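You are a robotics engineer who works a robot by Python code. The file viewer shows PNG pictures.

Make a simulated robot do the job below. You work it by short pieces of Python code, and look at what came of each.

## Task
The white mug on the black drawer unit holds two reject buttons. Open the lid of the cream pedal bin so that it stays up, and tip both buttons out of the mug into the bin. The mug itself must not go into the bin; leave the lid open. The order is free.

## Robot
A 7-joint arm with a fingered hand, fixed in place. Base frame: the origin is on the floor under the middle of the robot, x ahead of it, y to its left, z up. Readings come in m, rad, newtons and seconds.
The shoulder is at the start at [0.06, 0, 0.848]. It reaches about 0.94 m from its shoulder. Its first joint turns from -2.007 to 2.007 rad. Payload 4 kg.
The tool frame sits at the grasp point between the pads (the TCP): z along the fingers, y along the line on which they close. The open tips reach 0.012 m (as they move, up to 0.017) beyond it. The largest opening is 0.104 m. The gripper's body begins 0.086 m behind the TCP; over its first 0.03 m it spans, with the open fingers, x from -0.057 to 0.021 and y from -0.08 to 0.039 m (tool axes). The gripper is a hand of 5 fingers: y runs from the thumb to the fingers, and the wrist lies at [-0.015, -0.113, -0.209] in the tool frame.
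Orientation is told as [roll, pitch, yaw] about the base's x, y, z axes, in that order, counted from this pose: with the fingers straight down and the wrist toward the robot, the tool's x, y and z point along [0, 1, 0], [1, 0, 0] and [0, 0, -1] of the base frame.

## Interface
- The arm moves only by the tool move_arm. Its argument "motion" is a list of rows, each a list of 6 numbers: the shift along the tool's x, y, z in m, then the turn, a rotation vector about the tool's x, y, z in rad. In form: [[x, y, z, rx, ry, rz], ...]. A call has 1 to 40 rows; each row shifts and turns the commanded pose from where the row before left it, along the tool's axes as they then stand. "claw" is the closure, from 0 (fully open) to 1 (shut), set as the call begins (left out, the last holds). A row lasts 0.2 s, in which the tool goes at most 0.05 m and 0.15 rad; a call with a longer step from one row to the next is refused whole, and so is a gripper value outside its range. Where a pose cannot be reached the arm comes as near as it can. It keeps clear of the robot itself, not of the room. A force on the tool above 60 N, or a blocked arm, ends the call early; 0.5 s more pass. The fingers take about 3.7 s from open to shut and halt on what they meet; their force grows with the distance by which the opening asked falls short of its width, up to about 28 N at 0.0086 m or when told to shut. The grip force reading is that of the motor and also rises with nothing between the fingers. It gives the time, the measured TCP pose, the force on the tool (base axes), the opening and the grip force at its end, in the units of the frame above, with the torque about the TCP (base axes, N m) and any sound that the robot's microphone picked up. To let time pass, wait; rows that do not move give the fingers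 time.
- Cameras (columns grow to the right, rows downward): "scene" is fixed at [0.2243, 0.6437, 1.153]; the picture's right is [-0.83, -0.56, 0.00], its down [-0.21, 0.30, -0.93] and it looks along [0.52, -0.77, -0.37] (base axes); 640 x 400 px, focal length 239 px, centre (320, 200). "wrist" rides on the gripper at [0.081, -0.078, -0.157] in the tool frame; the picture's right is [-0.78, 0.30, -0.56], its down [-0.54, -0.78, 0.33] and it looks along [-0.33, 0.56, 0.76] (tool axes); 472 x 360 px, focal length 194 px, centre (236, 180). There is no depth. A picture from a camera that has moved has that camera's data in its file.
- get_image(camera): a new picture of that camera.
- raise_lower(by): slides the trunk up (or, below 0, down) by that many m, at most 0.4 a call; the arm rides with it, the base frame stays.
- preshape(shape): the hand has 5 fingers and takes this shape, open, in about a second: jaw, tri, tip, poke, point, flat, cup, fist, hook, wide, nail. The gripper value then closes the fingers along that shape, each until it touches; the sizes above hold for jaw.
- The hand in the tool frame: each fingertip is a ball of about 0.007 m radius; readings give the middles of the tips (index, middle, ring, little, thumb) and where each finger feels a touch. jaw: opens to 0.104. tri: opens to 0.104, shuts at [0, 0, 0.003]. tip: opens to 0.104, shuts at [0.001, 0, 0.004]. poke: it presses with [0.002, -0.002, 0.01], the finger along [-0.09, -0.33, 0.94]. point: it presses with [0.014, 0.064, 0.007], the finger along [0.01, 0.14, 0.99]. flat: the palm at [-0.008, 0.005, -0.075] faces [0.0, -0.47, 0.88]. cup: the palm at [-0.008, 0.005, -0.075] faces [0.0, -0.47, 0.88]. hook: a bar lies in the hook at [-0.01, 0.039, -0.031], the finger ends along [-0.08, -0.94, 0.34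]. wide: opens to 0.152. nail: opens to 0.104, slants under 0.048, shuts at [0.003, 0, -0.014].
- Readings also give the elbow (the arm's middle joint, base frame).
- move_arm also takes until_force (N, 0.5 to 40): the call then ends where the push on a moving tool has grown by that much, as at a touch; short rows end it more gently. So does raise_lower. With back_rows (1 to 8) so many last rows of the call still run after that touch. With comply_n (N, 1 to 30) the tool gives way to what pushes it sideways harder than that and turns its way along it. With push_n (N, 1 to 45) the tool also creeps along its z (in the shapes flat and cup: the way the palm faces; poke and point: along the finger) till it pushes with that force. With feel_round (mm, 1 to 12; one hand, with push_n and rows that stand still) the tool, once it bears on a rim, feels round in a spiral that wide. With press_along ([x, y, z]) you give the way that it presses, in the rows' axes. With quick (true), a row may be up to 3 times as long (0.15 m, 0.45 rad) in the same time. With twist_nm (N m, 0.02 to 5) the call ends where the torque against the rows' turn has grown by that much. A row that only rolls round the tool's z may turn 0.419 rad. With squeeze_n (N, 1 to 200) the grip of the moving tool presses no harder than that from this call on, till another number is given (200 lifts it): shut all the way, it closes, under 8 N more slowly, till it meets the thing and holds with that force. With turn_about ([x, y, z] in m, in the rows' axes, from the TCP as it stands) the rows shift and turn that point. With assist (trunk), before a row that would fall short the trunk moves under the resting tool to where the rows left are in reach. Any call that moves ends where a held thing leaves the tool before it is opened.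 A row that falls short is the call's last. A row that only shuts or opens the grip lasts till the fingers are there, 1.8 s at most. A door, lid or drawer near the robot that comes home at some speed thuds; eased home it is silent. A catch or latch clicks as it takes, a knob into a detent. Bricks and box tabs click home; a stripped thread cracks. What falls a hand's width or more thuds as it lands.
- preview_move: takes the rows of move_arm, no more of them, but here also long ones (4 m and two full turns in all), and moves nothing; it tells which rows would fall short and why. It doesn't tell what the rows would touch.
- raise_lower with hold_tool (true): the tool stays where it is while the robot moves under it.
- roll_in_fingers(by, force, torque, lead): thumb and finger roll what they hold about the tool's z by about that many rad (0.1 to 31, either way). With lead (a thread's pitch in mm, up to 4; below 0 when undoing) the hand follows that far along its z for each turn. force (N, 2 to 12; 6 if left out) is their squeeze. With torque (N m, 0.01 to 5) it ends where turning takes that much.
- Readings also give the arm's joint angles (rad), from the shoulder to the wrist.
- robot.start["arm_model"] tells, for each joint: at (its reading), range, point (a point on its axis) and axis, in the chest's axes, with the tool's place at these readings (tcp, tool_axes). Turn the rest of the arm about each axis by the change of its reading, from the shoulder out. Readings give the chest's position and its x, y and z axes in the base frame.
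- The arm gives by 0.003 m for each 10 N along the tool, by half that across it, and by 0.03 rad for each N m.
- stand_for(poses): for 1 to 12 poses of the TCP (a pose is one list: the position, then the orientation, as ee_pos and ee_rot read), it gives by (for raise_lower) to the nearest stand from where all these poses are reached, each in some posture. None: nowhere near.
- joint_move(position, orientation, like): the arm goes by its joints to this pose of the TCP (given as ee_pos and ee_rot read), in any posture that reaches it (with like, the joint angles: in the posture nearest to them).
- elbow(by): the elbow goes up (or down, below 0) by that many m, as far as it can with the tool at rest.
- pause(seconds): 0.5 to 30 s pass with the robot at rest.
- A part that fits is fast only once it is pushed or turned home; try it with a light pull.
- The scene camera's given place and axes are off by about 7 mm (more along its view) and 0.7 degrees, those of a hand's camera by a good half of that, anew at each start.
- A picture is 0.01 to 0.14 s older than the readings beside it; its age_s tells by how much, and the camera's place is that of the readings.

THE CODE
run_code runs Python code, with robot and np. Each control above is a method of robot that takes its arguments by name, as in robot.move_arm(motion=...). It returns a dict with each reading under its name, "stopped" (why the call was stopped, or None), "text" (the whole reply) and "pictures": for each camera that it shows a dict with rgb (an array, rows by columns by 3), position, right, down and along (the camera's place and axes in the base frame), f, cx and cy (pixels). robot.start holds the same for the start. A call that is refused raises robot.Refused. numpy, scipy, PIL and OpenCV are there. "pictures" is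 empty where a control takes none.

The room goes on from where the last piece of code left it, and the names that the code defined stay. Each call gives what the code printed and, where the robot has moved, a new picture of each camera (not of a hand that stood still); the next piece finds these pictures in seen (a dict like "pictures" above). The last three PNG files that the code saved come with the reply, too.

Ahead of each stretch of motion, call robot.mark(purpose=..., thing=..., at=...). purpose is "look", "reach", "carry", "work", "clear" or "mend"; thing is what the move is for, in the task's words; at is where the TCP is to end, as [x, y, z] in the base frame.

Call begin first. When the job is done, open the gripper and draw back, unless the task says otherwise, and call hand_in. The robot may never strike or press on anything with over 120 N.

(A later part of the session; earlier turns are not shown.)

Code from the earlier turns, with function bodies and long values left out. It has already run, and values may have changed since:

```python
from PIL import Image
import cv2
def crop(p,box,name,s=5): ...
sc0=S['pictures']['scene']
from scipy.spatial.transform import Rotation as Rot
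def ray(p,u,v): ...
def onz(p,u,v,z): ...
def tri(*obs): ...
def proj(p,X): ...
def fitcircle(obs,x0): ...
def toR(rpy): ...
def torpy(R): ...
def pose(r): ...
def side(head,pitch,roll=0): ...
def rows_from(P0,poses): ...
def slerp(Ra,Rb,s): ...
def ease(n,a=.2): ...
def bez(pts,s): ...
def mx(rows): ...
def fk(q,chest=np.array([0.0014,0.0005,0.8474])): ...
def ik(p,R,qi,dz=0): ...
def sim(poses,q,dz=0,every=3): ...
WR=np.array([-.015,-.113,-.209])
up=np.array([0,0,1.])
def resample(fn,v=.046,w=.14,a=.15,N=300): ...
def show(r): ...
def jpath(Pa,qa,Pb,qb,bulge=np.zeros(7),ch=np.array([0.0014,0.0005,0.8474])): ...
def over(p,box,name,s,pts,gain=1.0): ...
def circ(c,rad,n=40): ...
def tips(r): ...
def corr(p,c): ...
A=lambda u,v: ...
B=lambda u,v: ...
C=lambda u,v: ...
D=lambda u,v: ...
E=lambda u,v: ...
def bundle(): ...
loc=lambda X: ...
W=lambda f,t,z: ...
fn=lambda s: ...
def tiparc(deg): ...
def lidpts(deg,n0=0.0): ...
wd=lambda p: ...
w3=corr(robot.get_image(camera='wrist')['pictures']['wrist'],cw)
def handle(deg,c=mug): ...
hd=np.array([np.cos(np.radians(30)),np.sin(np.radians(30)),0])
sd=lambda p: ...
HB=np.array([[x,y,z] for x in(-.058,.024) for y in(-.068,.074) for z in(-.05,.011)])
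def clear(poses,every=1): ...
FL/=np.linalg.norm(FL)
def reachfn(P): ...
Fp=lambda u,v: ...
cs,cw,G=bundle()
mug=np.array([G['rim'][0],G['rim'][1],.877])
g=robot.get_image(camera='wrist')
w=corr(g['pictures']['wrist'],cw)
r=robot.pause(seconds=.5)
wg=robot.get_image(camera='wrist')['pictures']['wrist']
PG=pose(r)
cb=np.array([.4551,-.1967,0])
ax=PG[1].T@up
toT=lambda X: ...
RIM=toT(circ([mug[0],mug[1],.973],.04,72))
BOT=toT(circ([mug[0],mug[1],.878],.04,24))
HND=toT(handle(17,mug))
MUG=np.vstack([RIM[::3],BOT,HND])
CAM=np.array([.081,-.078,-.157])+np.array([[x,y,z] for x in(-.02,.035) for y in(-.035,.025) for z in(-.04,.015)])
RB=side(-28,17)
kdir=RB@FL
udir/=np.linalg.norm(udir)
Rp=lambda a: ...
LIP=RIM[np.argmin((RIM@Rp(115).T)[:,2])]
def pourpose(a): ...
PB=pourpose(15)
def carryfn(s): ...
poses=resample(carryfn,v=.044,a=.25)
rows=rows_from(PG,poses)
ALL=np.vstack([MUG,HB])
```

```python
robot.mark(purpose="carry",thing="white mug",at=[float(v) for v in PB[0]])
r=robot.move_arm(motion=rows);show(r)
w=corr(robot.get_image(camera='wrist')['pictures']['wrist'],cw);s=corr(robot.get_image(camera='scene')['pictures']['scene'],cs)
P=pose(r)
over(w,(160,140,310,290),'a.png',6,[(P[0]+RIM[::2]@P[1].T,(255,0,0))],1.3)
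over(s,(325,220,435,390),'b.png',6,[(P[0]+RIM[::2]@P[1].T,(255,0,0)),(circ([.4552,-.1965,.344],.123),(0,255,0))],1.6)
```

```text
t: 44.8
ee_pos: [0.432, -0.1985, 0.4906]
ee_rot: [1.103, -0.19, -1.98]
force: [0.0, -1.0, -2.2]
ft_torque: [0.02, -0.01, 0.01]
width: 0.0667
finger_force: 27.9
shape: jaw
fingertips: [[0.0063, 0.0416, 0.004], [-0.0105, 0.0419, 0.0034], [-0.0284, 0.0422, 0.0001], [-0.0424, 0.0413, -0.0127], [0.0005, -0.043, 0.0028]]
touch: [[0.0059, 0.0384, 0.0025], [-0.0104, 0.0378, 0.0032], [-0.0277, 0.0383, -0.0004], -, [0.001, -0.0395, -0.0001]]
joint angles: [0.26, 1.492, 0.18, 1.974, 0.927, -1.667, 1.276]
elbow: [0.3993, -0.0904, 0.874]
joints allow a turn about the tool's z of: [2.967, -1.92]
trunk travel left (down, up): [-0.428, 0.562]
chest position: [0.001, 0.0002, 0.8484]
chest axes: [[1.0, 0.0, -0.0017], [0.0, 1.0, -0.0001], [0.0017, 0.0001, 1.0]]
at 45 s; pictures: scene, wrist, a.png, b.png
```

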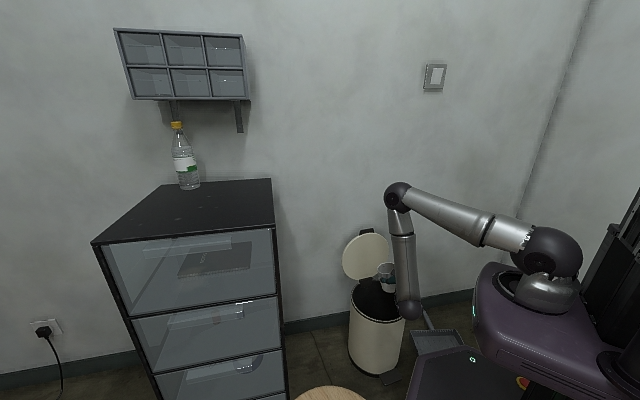

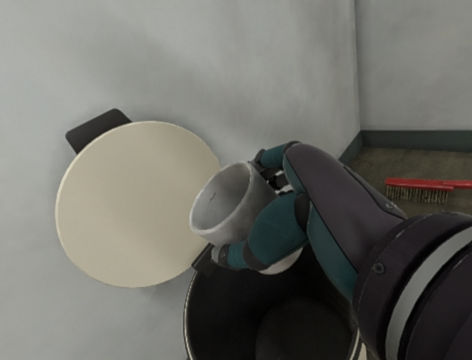

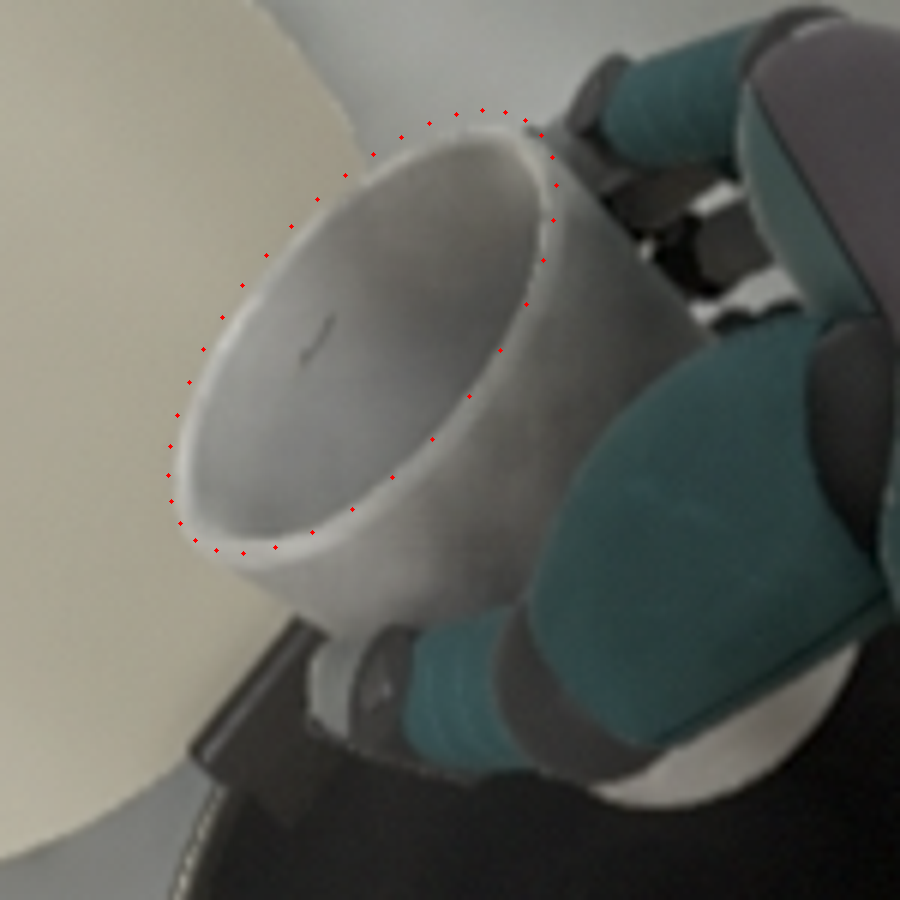

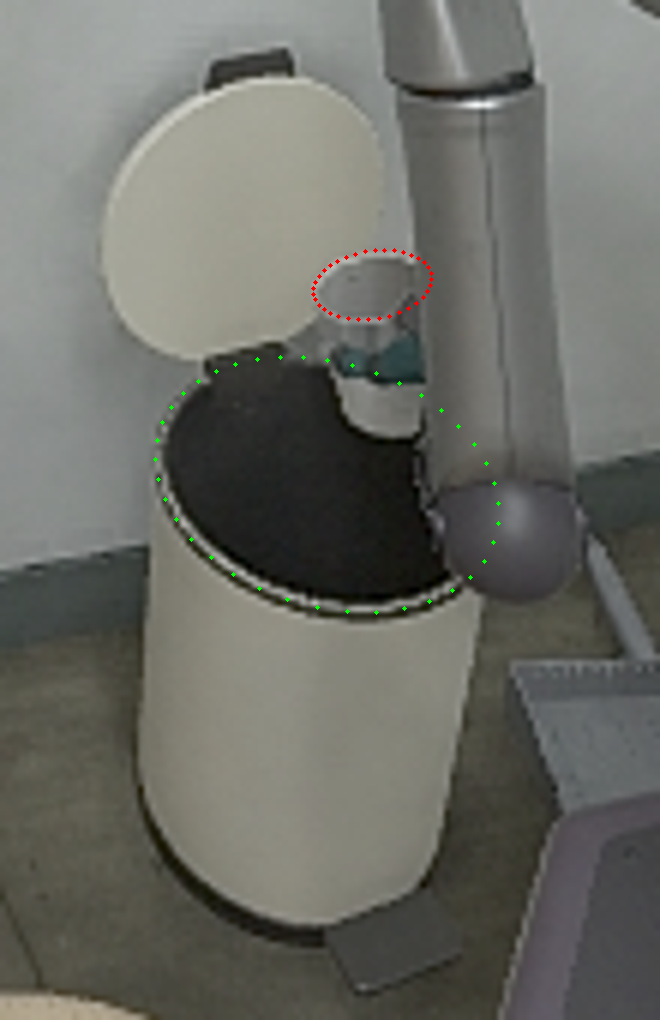

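```python
wbefore=w
P=pose(r)
poses=resample(lambda s:pourpose(15+133*s),v=.03,w=.135,a=.25);rows=rows_from(P,poses)+[[0]*6]*3;print(mx(rows))
t=robot.preview_move(motion=rows)['text'];print(t)
if 'every row is in reach' in t:
    robot.mark(purpose="work",thing="two reject buttons in the white mug",at=[float(v) for v in poses[-1][0]])
    r=robot.move_arm(motion=rows);show(r)
    w=corr(robot.get_image(camera='wrist')['pictures']['wrist'],cw);s=corr(robot.get_image(camera='scene')['pictures']['scene'],cs)
    P=pose(r)
    over(w,(0,0,472,360),'a.png',3,[],1.6)
    over(s,(325,220,435,390),'b.png',6,[(P[0]+RIM[::2]@P[1].T,(255,0,0)),(circ([.4552,-.1965,.344],.123),(0,255,0))],1.6)
```

```text
(26, np.float64(0.0078), np.float64(0.134))
every row is in reach
fingertips at the last pose, as now bent (base frame): [[0.493, -0.216, 0.433], [0.489, -0.222, 0.448], [0.485, -0.224, 0.465], [0.483, -0.218, 0.483], [0.412, -0.191, 0.425]]
t: 50.1
ee_pos: [0.4524, -0.2011, 0.4331]
ee_rot: [-1.149, -0.149, -0.309]
force: [-0.8, 0.2, -2.2]
mean force: [-0.09, -0.07, -2.9]
ft_torque: [0.05, -0.06, 0.01]
width: 0.0666
finger_force: 28.3
shape: jaw
fingertips: [[0.0063, 0.0416, 0.004], [-0.0105, 0.0419, 0.0034], [-0.0273, 0.0426, -0.0007], [-0.0424, 0.0413, -0.0127], [-0.0003, -0.0428, 0.0029]]
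touch: [[0.0061, 0.0382, 0.0046], [-0.0106, 0.0374, 0.0042], [-0.0266, 0.0386, 0.0005], -, [0.0009, -0.0392, 0.0004]]
joint angles: [-0.126, 1.529, -0.079, 1.679, 1.251, -1.279, -1.098]
elbow: [0.4062, 0.0441, 0.8633]
joints allow a turn about the tool's z of: [5.236, -1.222]
trunk travel left (down, up): [-0.428, 0.562]
chest position: [0.0012, 0.0006, 0.8488]
chest axes: [[1.0, 0.0, -0.0019], [0.0, 1.0, -0.0006], [0.0019, 0.0006, 1.0]]
heard: thud, thud
at 50 s; pictures: scene, wrist, a.png, b.png
```

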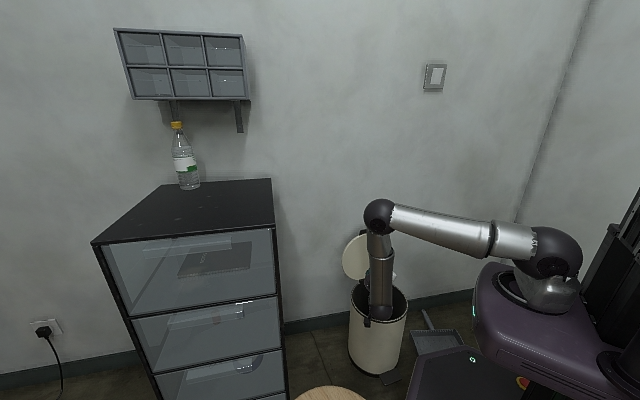

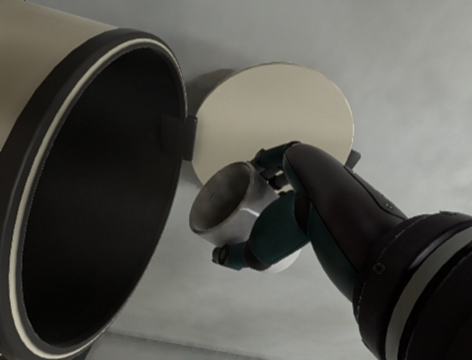

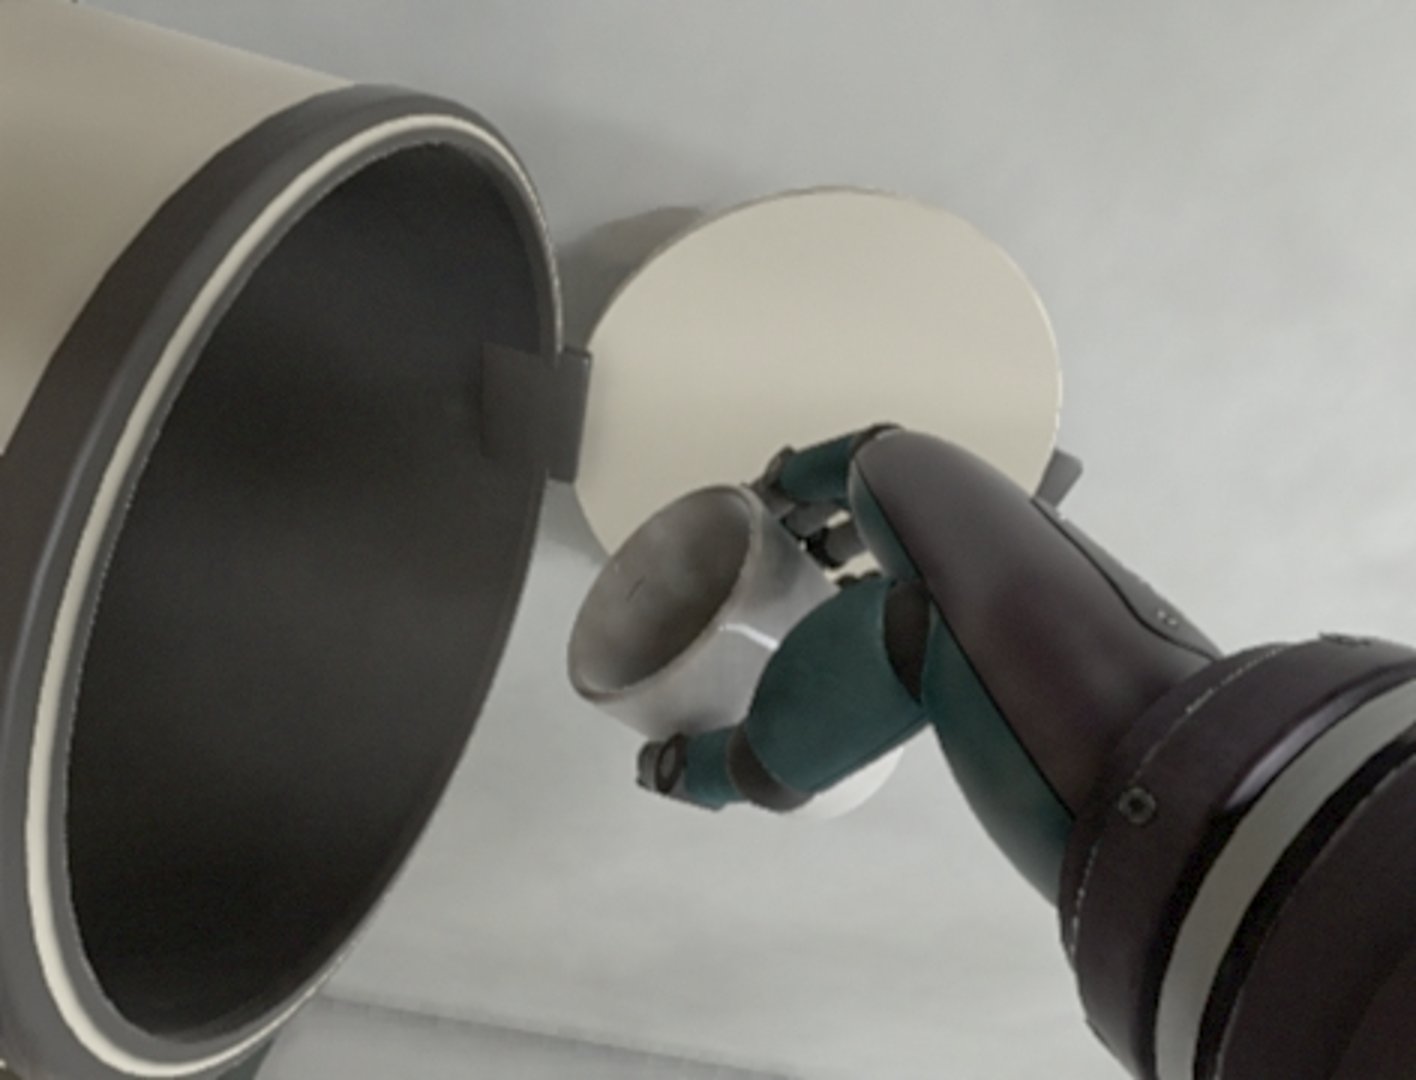

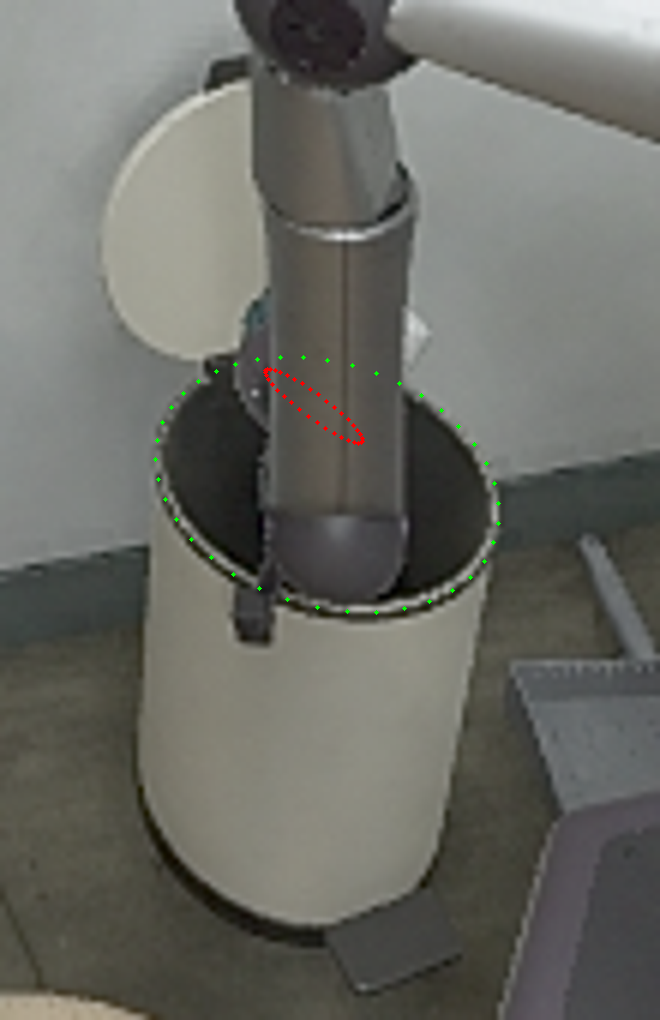

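```python
P=pose(r)
camT={k:P[1].T@w[k] for k in('right','down','along')};camT['position']=P[1].T@(w['position']-P[0])
def vcam(p,R):
    c=dict(w);c.update({k:R@camT[k] for k in('right','down','along')});c['position']=p+R@camT['position'];return c
gx=np.array([[x,y,.02] for x in np.arange(-.11,.111,.01) for y in np.arange(-.11,.111,.01) if x*x+y*y<.112**2])+cb
occ=np.array([(188,215),(205,175),(250,150),(295,138),(330,152),(405,215),(472,208),(472,360),(362,360),(352,302),(310,245),(290,272),(262,276),(208,268),(205,245)],np.float32)
def vis(p,R):
    c=vcam(p,R);o=c['position'];q=proj(c,gx)
    X=gx+(o-gx)*((.345-.02)/(o[2]-.02));a=np.linalg.norm((X-cb)[:,:2],axis=1)<.116
    b=(q[:,0]>0)&(q[:,0]<472)&(q[:,1]>0)&(q[:,1]<360)
    d=np.array([cv2.pointPolygonTest(occ,(float(u),float(v)),False)<0 for u,v in q])
    return round((a&b&d).mean(),2),round(a.mean(),2),q.mean(0).round()
for p in ([.47,-.19,.62],[.48,-.17,.68],[.50,-.14,.76]):
  for h,pi,a in [(-20,17,15),(-20,25,15),(-20,25,30),(-20,32,20),(-20,32,35),(-10,25,20),(-10,30,25)]:
    print(p,h,pi,a,vis(np.array(p),side(h,pi)@Rot.from_rotvec(-FL*np.radians(a)).as_matrix()))
```

```text
[0.47, -0.19, 0.62] -20 17 15 (np.float64(0.42), np.float64(0.92), array([331., 368.]))
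[0.47, -0.19, 0.62] -20 25 15 (np.float64(0.64), np.float64(0.97), array([298., 350.]))
[0.47, -0.19, 0.62] -20 25 30 (np.float64(0.32), np.float64(0.94), array([250., 378.]))
[0.47, -0.19, 0.62] -20 32 20 (np.float64(0.72), np.float64(0.98), array([259., 344.]))
[0.47, -0.19, 0.62] -20 32 35 (np.float64(0.49), np.float64(0.95), array([211., 363.]))
[0.47, -0.19, 0.62] -10 25 20 (np.float64(0.51), np.float64(0.96), array([283., 362.]))
[0.47, -0.19, 0.62] -10 30 25 (np.float64(0.55), np.float64(0.97), array([250., 358.]))
[0.48, -0.17, 0.68] -20 17 15 (np.float64(0.44), np.float64(0.89), array([336., 364.]))
[0.48, -0.17, 0.68] -20 25 15 (np.float64(0.7), np.float64(0.92), array([302., 347.]))
[0.48, -0.17, 0.68] -20 25 30 (np.float64(0.34), np.float64(0.89), array([255., 375.]))
[0.48, -0.17, 0.68] -20 32 20 (np.float64(0.77), np.float64(0.94), array([263., 341.]))
[0.48, -0.17, 0.68] -20 32 35 (np.float64(0.52), np.float64(0.9), array([216., 361.]))
[0.48, -0.17, 0.68] -10 25 20 (np.float64(0.54), np.float64(0.93), array([289., 359.]))
[0.48, -0.17, 0.68] -10 30 25 (np.float64(0.58), np.float64(0.94), array([255., 356.]))
[0.5, -0.14, 0.76] -20 17 15 (np.float64(0.46), np.float64(0.84), array([343., 358.]))
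[0.5, -0.14, 0.76] -20 25 15 (np.float64(0.78), np.float64(0.86), array([308., 341.]))
[0.5, -0.14, 0.76] -20 25 30 (np.float64(0.37), np.float64(0.82), array([262., 371.]))
[0.5, -0.14, 0.76] -20 32 20 (np.float64(0.84), np.float64(0.87), array([269., 336.]))
[0.5, -0.14, 0.76] -20 32 35 (np.float64(0.55), np.float64(0.82), array([222., 357.]))
[0.5, -0.14, 0.76] -10 25 20 (np.float64(0.58), np.float64(0.88), array([297., 356.]))
[0.5, -0.14, 0.76] -10 30 25 (np.float64(0.62), np.float64(0.87), array([263., 353.]))
at 50 s; pictures: none, as the robot has not moved
```

```python
pv=np.array([.485,-.165,.70]);RV=side(-22,33)
def backfn(s):
    return bez([P[0],P[0]+[-.015,0,.12],pv],s),slerp(RB,RV,s*s)@Rot.from_rotvec(-FL*np.radians(148-134*s)).as_matrix()
poses=resample(backfn,v=.04,w=.145,a=.15);rows=rows_from(P,poses);print(mx(rows),vis(*poses[-1]))
AL2=np.vstack([ALL,CAM])
fm=min(loc(x)[0] for p,R in poses for x in p+AL2@R.T);zm=min((p+AL2@R.T)[:,2].min() for p,R in poses);print(fm,zm)
t=robot.preview_move(motion=rows)['text'];print(t)
if 'every row is in reach' in t and fm>-.105 and zm>.365:
    robot.mark(purpose="carry",thing="white mug",at=[float(v) for v in pv])
    r=robot.move_arm(motion=rows);show(r)
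    w=corr(robot.get_image(camera='wrist')['pictures']['wrist'],cw)
    over(w,(190,250,370,360),'a.png',7,[],2.0)
```

```text
(18, np.float64(0.0209), np.float64(0.14)) (np.float64(0.92), np.float64(0.95), array([277., 329.]))
-0.07332869866391854 0.3725466191385465
every row is in reach
fingertips at the last pose, as now bent (base frame): [[0.481, -0.206, 0.709], [0.469, -0.205, 0.696], [0.456, -0.203, 0.687], [0.437, -0.197, 0.683], [0.498, -0.124, 0.692]]
t: 54.1
ee_pos: [0.4852, -0.1662, 0.6993]
ee_rot: [0.837, -0.163, -1.831]
force: [-0.3, 0.2, -2.4]
ft_torque: [0.01, -0.01, 0.02]
width: 0.0666
finger_force: 27.9
shape: jaw
fingertips: [[0.0063, 0.0416, 0.004], [-0.0105, 0.0419, 0.0034], [-0.0285, 0.043, 0.0006], [-0.0424, 0.0413, -0.0127], [-0.0012, -0.043, 0.0026]]
touch: [[0.0061, 0.0375, 0.0031], [-0.0104, 0.0378, 0.0033], [-0.0277, 0.0381, 0.0005], -, [-0.0013, -0.039, -0.0004]]
joint angles: [0.204, 0.585, 0.243, 2.255, 1.258, -1.129, 0.569]
elbow: [0.2514, -0.0366, 1.1399]
joints allow a turn about the tool's z of: [4.887, -6.283]
trunk travel left (down, up): [-0.428, 0.562]
chest position: [0.0006, 0.0013, 0.8485]
chest axes: [[1.0, 0.0, -0.0014], [0.0, 1.0, -0.0003], [0.0014, 0.0003, 1.0]]
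at 54 s; pictures: scene, wrist, a.png
```

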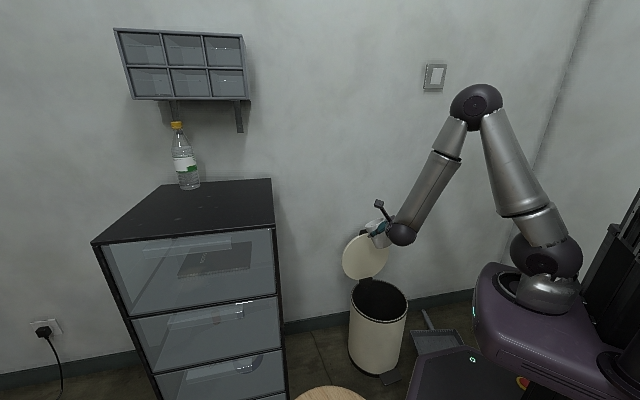

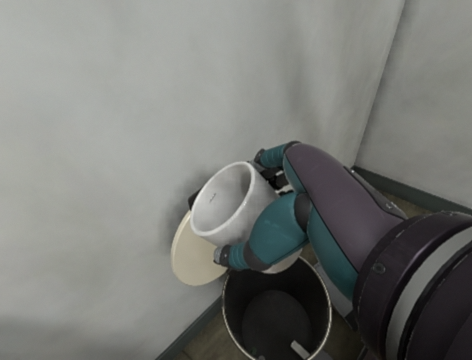

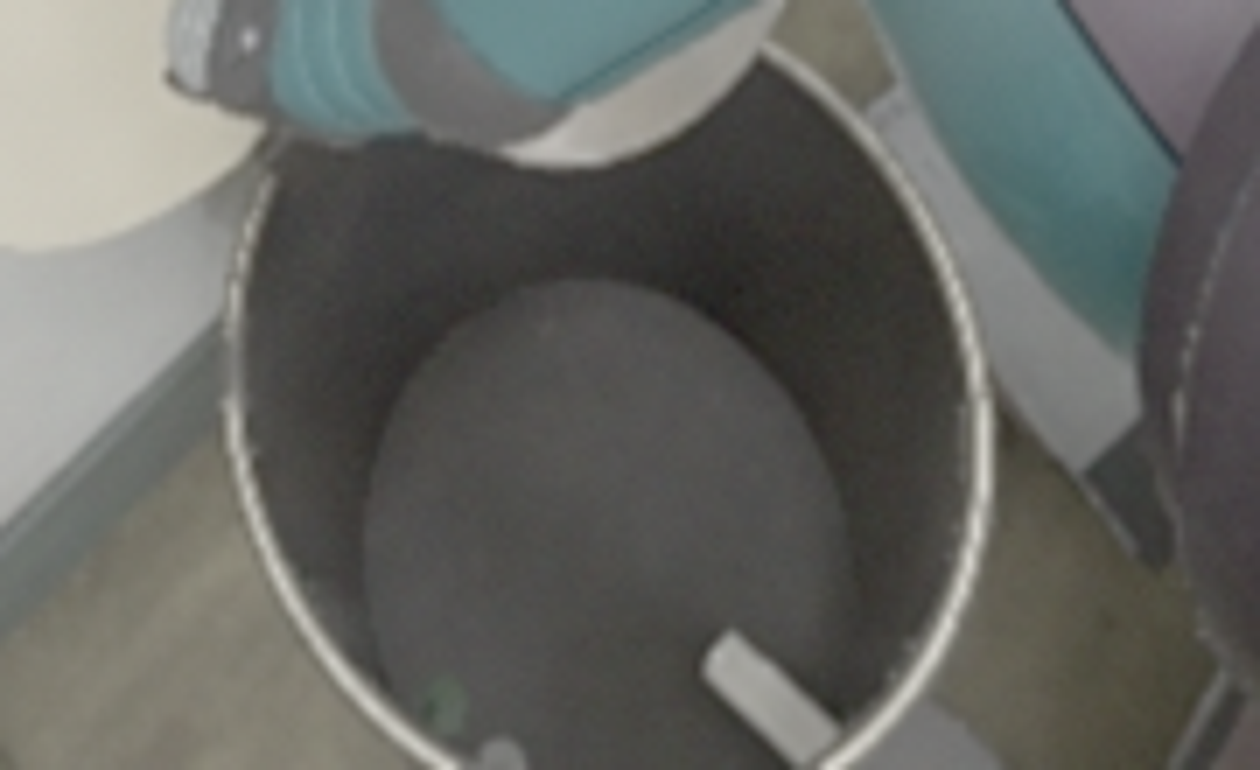

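```python
fr=[robot.get_image(camera='wrist')['pictures']['wrist']['rgb'].astype(float) for _ in range(3)]+[w['rgb'].astype(float)]
wa=dict(w);wa['rgb']=np.clip(np.mean(fr,0)*3,0,255)
b1,b2=onz(w,190+445/7,250+705/7,.015),onz(w,190+500/7,250+762/7,.015)
print(loc(b1),loc(b2),np.linalg.norm(onz(w,190+478/7,250+762/7,.015)-onz(w,190+525/7,250+762/7,.015)))
over(wa,(230,310,320,360),'a.png',12,[],1.3)
over(w3,(310,100,440,215),'b.png',7,[(np.array([b1,b2]),(255,0,0))],1.8)
```

```text
[-0.0214  0.0972  0.015 ] [0.0095 0.0959 0.015 ] 0.021264106149154378
at 54 s; pictures: a.png, b.png
```

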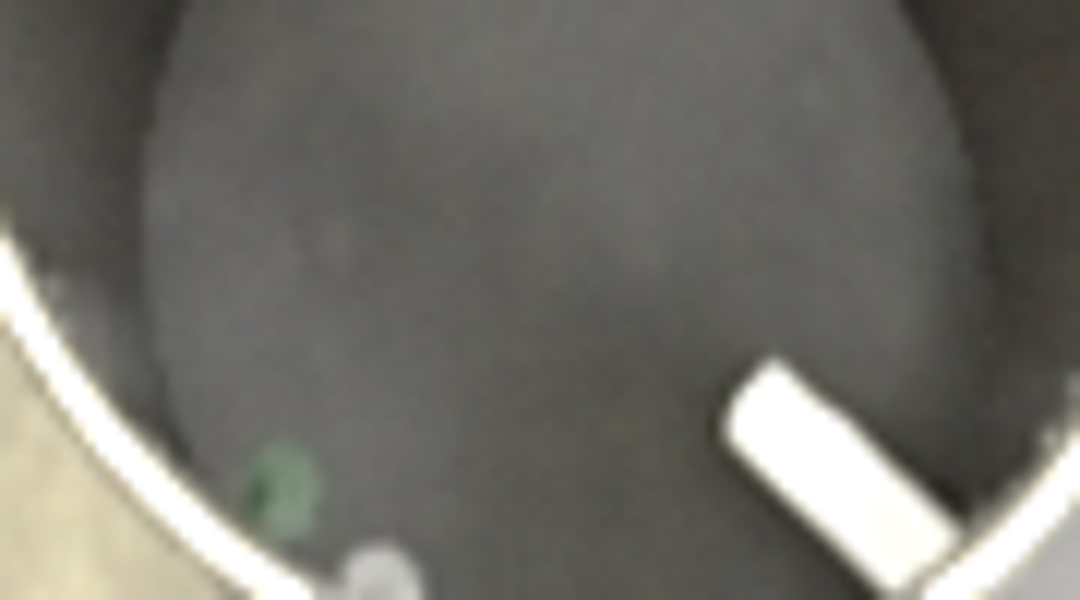

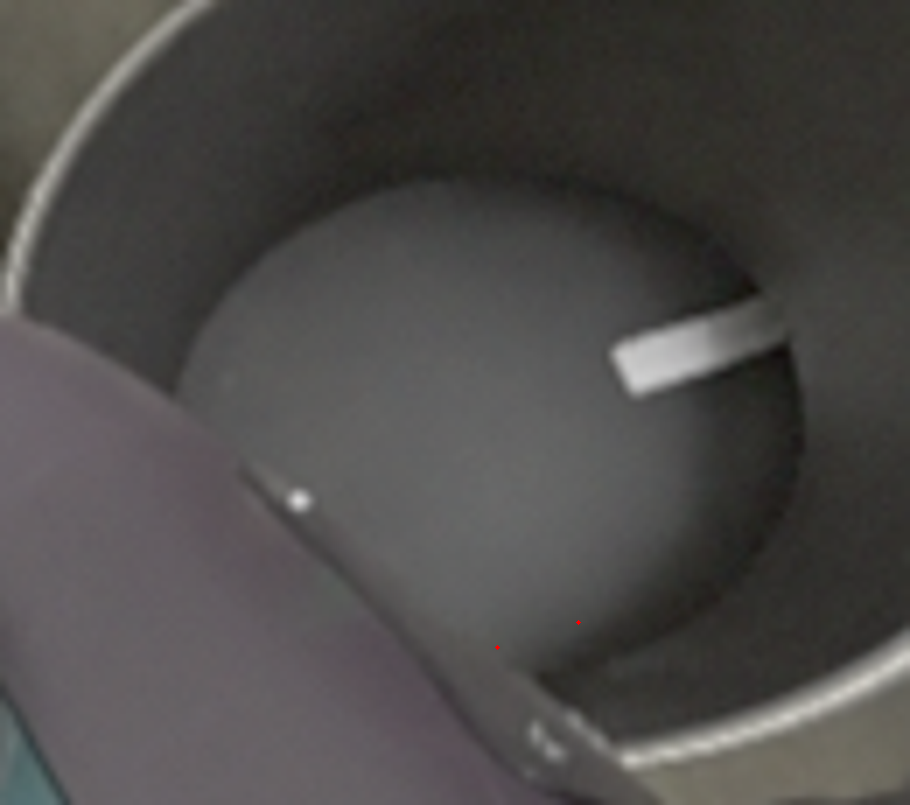

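```python
P=pose(r);endp=PG[0]+up*.014
def homefn(s):
    k=min(1,s/.85);k=1-(1-k)**1.6
    return bez([P[0],[.53,-.08,.92],[.62,.10,1.05],PG[0]+up*.09,endp],s),slerp(P[1],PG[1],k)
poses=resample(homefn,v=.044,a=.25);rows=rows_from(P,poses);print(mx(rows))
du=[];dl=[]
for p,R in poses:
    X=p+ALL@R.T;s_=np.array([sd(x) for x in X]);du.append(np.hypot(np.maximum(s_,0),np.maximum(X[:,2]-.878,0)).min())
    dl.append(np.hypot(np.array([loc(x)[0] for x in X])+.135,np.maximum(X[:,2]-.625,0)).min())
print(np.round(du,3),min(dl))
t=robot.preview_move(motion=rows)['text'];print(t)
if 'every row is in reach' in t and min(du[:-4])>.035 and min(dl)>.04:
    robot.mark(purpose="carry",thing="white mug",at=[float(v) for v in PG[0]])
    r=robot.move_arm(motion=rows);show(r)
    if not r['stopped']:
        P=pose(r)
        rows=rows_from(P,[(np.array([P[0][0],P[0][1],z]),P[1]) for z in np.linspace(P[0][2],PG[0][2]-.003,8)[1:]])
        r=robot.move_arm(motion=rows,until_force=3);show(r)
```

```text
(22, np.float64(0.0437), np.float64(0.081))
[0.311 0.307 0.299 0.287 0.27  0.247 0.222 0.195 0.17  0.15  0.116 0.086
 0.057 0.053 0.06  0.064 0.062 0.054 0.043 0.029 0.018 0.014] 0.08355611223294472
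every row is in reach
fingertips at the last pose, as now bent (base frame): [[0.873, 0.241, 0.967], [0.87, 0.24, 0.95], [0.864, 0.235, 0.934], [0.85, 0.229, 0.922], [0.829, 0.314, 0.96]]
t: 59.1
ee_pos: [0.8492, 0.2763, 0.9627]
ee_rot: [1.365, -0.001, -1.053]
force: [0.0, 0.7, -2.9]
ft_torque: [0.01, 0.01, -0.01]
width: 0.0666
finger_force: 28.1
shape: jaw
fingertips: [[0.0063, 0.0416, 0.004], [-0.0105, 0.0419, 0.0034], [-0.0284, 0.0416, 0.0003], [-0.0424, 0.0413, -0.0127], [-0.0006, -0.0434, 0.0026]]
touch: [[0.0062, 0.0377, 0.0046], [-0.0107, 0.0386, 0.0032], [-0.0282, 0.0373, 0.0001], -, [0.0, -0.0398, -0.0006]]
joint angles: [-0.243, 0.93, 0.49, 0.902, 1.216, -0.756, -0.026]
elbow: [0.3353, 0.0661, 1.0573]
joints allow a turn about the tool's z of: [1.396, -3.142]
trunk travel left (down, up): [-0.428, 0.562]
chest position: [0.0032, 0.002, 0.8471]
chest axes: [[1.0, 0.0, -0.0024], [0.0, 1.0, -0.0015], [0.0024, 0.0015, 1.0]]
t: 61.2
ee_pos: [0.8483, 0.2764, 0.9443]
ee_rot: [1.365, -0.003, -1.053]
force: [-0.3, -0.4, -1.3]
ft_torque: [-0.02, 0.06, 0.03]
width: 0.0666
finger_force: 27.7
shape: jaw
fingertips: [[0.0063, 0.0416, 0.004], [-0.0105, 0.0419, 0.0034], [-0.0269, 0.0426, 0.0002], [-0.0424, 0.0413, -0.0127], [-0.0006, -0.0434, 0.0026]]
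touch: [[0.0063, 0.0376, 0.0041], [-0.0103, 0.0376, 0.0036], [-0.0273, 0.0379, 0.0002], -, [-0.0005, -0.0388, 0.0004]]
joint angles: [-0.246, 0.942, 0.476, 0.929, 1.178, -0.757, 0.03]
elbow: [0.3372, 0.0687, 1.0536]
joints allow a turn about the tool's z of: [1.571, -3.316]
trunk travel left (down, up): [-0.427, 0.563]
chest position: [0.0031, 0.0019, 0.8471]
chest axes: [[1.0, -0.0001, -0.0022], [0.0, 1.0, -0.0014], [0.0022, 0.0014, 1.0]]
stopped in row 7: the force on the tool changed by as much as was asked; the commanded pose now lies on the row's line, as far along as the tool got
at 61 s; pictures: scene, wrist
```

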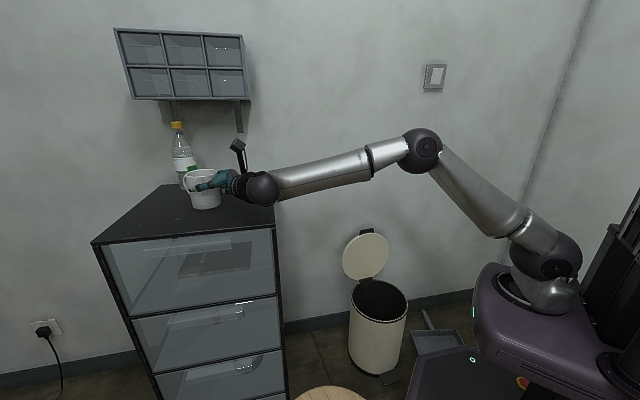

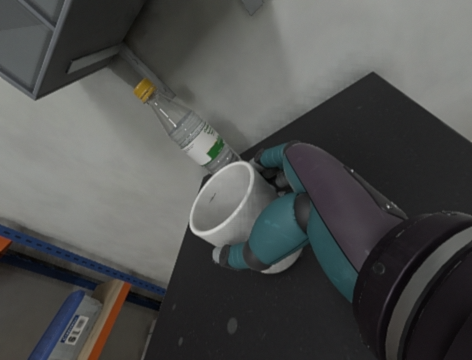

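```python
P=pose(r);endp=P[0]-hd*.16+up*.06
robot.mark(purpose="clear",thing="white mug",at=[float(v) for v in endp])
r=robot.move_arm(motion=[[0]*6],claw=0);show(r)
if r['width']>.09 and 'touch' not in r:
    P=pose(r)
    poses=resample(lambda s:(bez([P[0],P[0]-hd*.09+up*.008,endp],s),P[1]),v=.03,a=.3)
    r=robot.move_arm(motion=rows_from(P,poses));show(r)
s=robot.get_image(camera='scene')['pictures']['scene']
a=np.hstack([sc0['rgb'][110:225,150:280],s['rgb'][110:225,150:280]]);Image.fromarray(a).resize((1300,575),Image.BICUBIC).save('a.png')
a=np.hstack([sc0['rgb'][220:400,325:480],s['rgb'][220:400,325:480]]);Image.fromarray(a).resize((1240,720),Image.BICUBIC).save('b.png')
```

```text
t: 63.2
ee_pos: [0.8483, 0.2761, 0.9442]
ee_rot: [1.365, -0.003, -1.053]
force: [0.4, -0.8, 0.2]
mean force: [0.37, -0.18, -0.37]
ft_torque: [0.03, -0.02, 0.0]
width: 0.0988
finger_force: 0.0
shape: jaw
fingertips: [[0.0052, 0.0591, 0.0025], [-0.0104, 0.0591, 0.0032], [-0.0276, 0.0592, 0.0003], [-0.0434, 0.0571, -0.0186], [-0.0002, -0.0597, 0.0006]]
joint angles: [-0.244, 0.942, 0.476, 0.93, 1.176, -0.757, 0.033]
elbow: [0.3372, 0.0687, 1.0536]
joints allow a turn about the tool's z of: [1.571, -3.316]
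trunk travel left (down, up): [-0.427, 0.563]
chest position: [0.003, 0.0019, 0.8471]
chest axes: [[1.0, 0.0, -0.0022], [0.0, 1.0, -0.0014], [0.0022, 0.0014, 1.0]]
t: 65.4
ee_pos: [0.7084, 0.1948, 1.0057]
ee_rot: [1.365, -0.003, -1.053]
force: [0.3, 0.6, -0.2]
ft_torque: [0.01, 0.0, 0.02]
width: 0.0988
finger_force: 0.0
shape: jaw
fingertips: [[0.0052, 0.0591, 0.0025], [-0.0104, 0.0591, 0.0032], [-0.0276, 0.0592, 0.0003], [-0.0434, 0.0571, -0.0186], [-0.0002, -0.0597, 0.0006]]
joint angles: [-0.052, 0.421, 0.501, 1.592, 1.168, -0.74, 0.272]
elbow: [0.204, 0.0069, 1.165]
joints allow a turn about the tool's z of: [4.887, -6.283]
trunk travel left (down, up): [-0.427, 0.563]
chest position: [0.0014, 0.0011, 0.8476]
chest axes: [[1.0, 0.0, -0.0013], [0.0, 1.0, -0.001], [0.0013, 0.001, 1.0]]
at 65 s; pictures: scene, wrist, a.png, b.png
```

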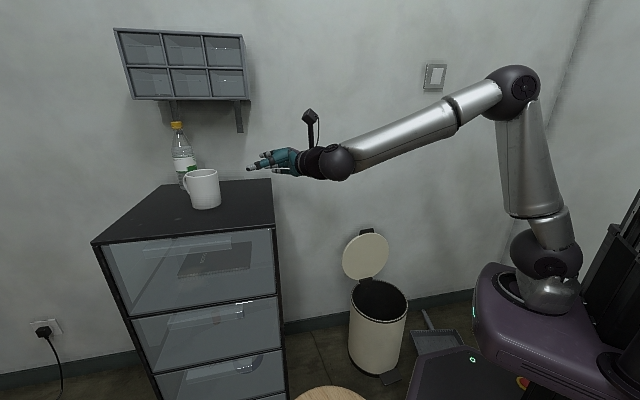

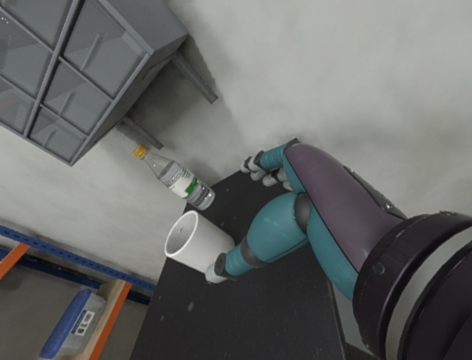

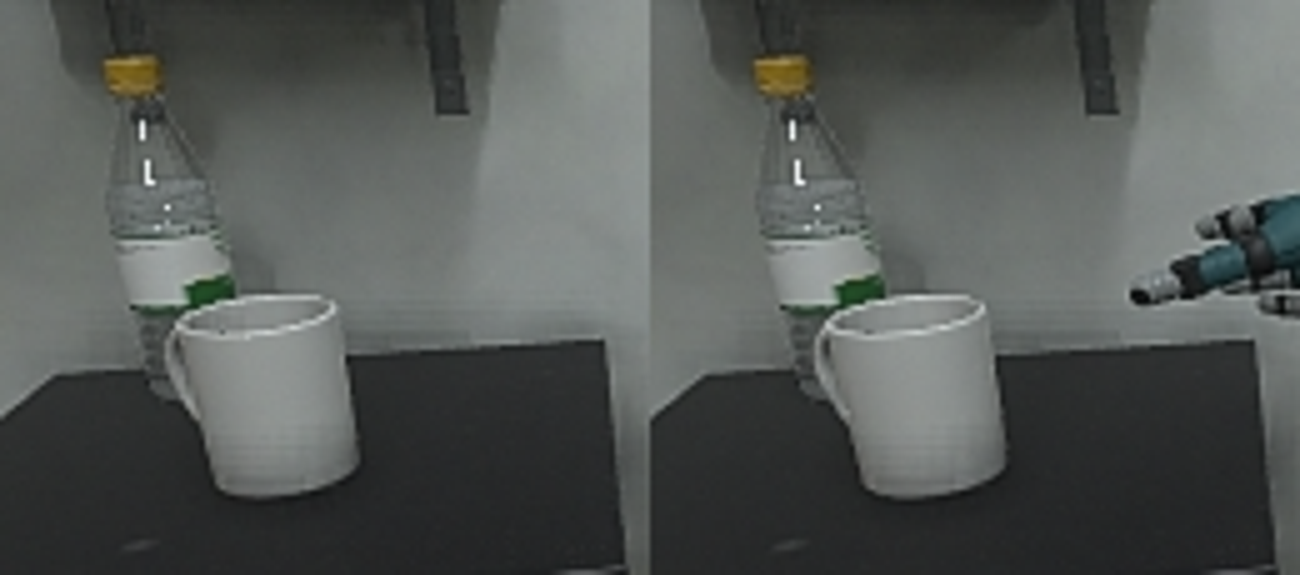

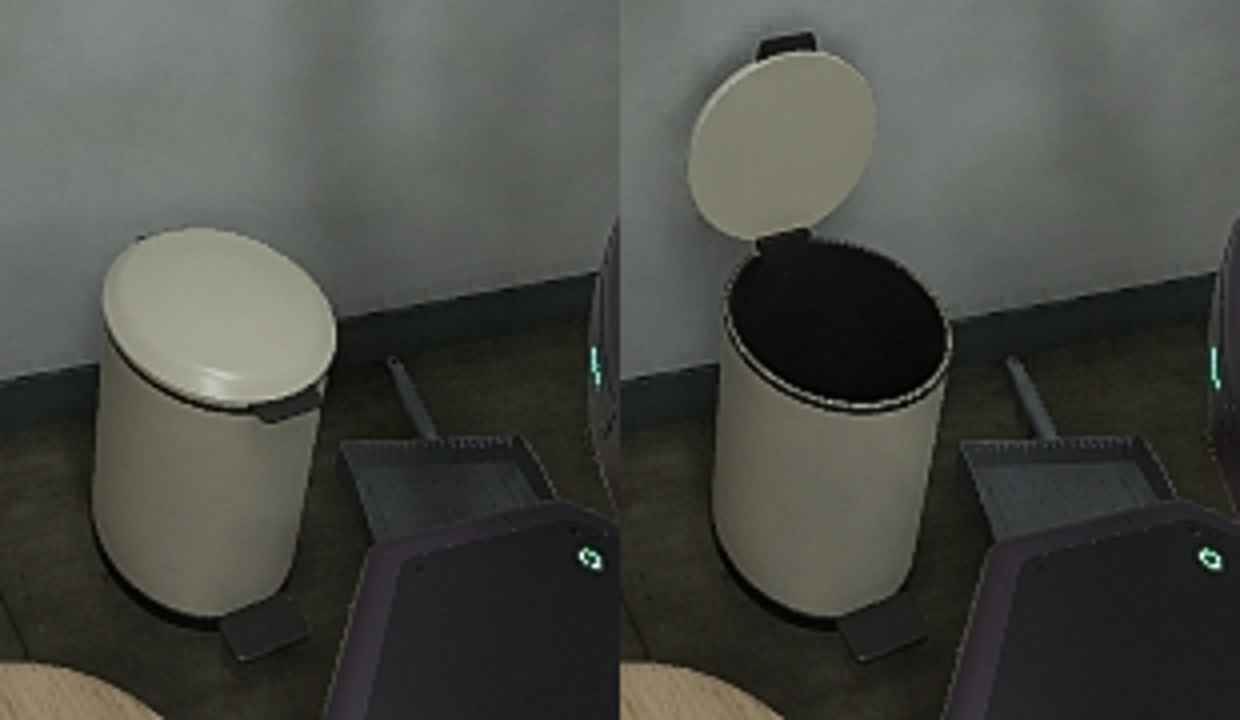

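Request:
hand_in()

```text
Handed in.
```

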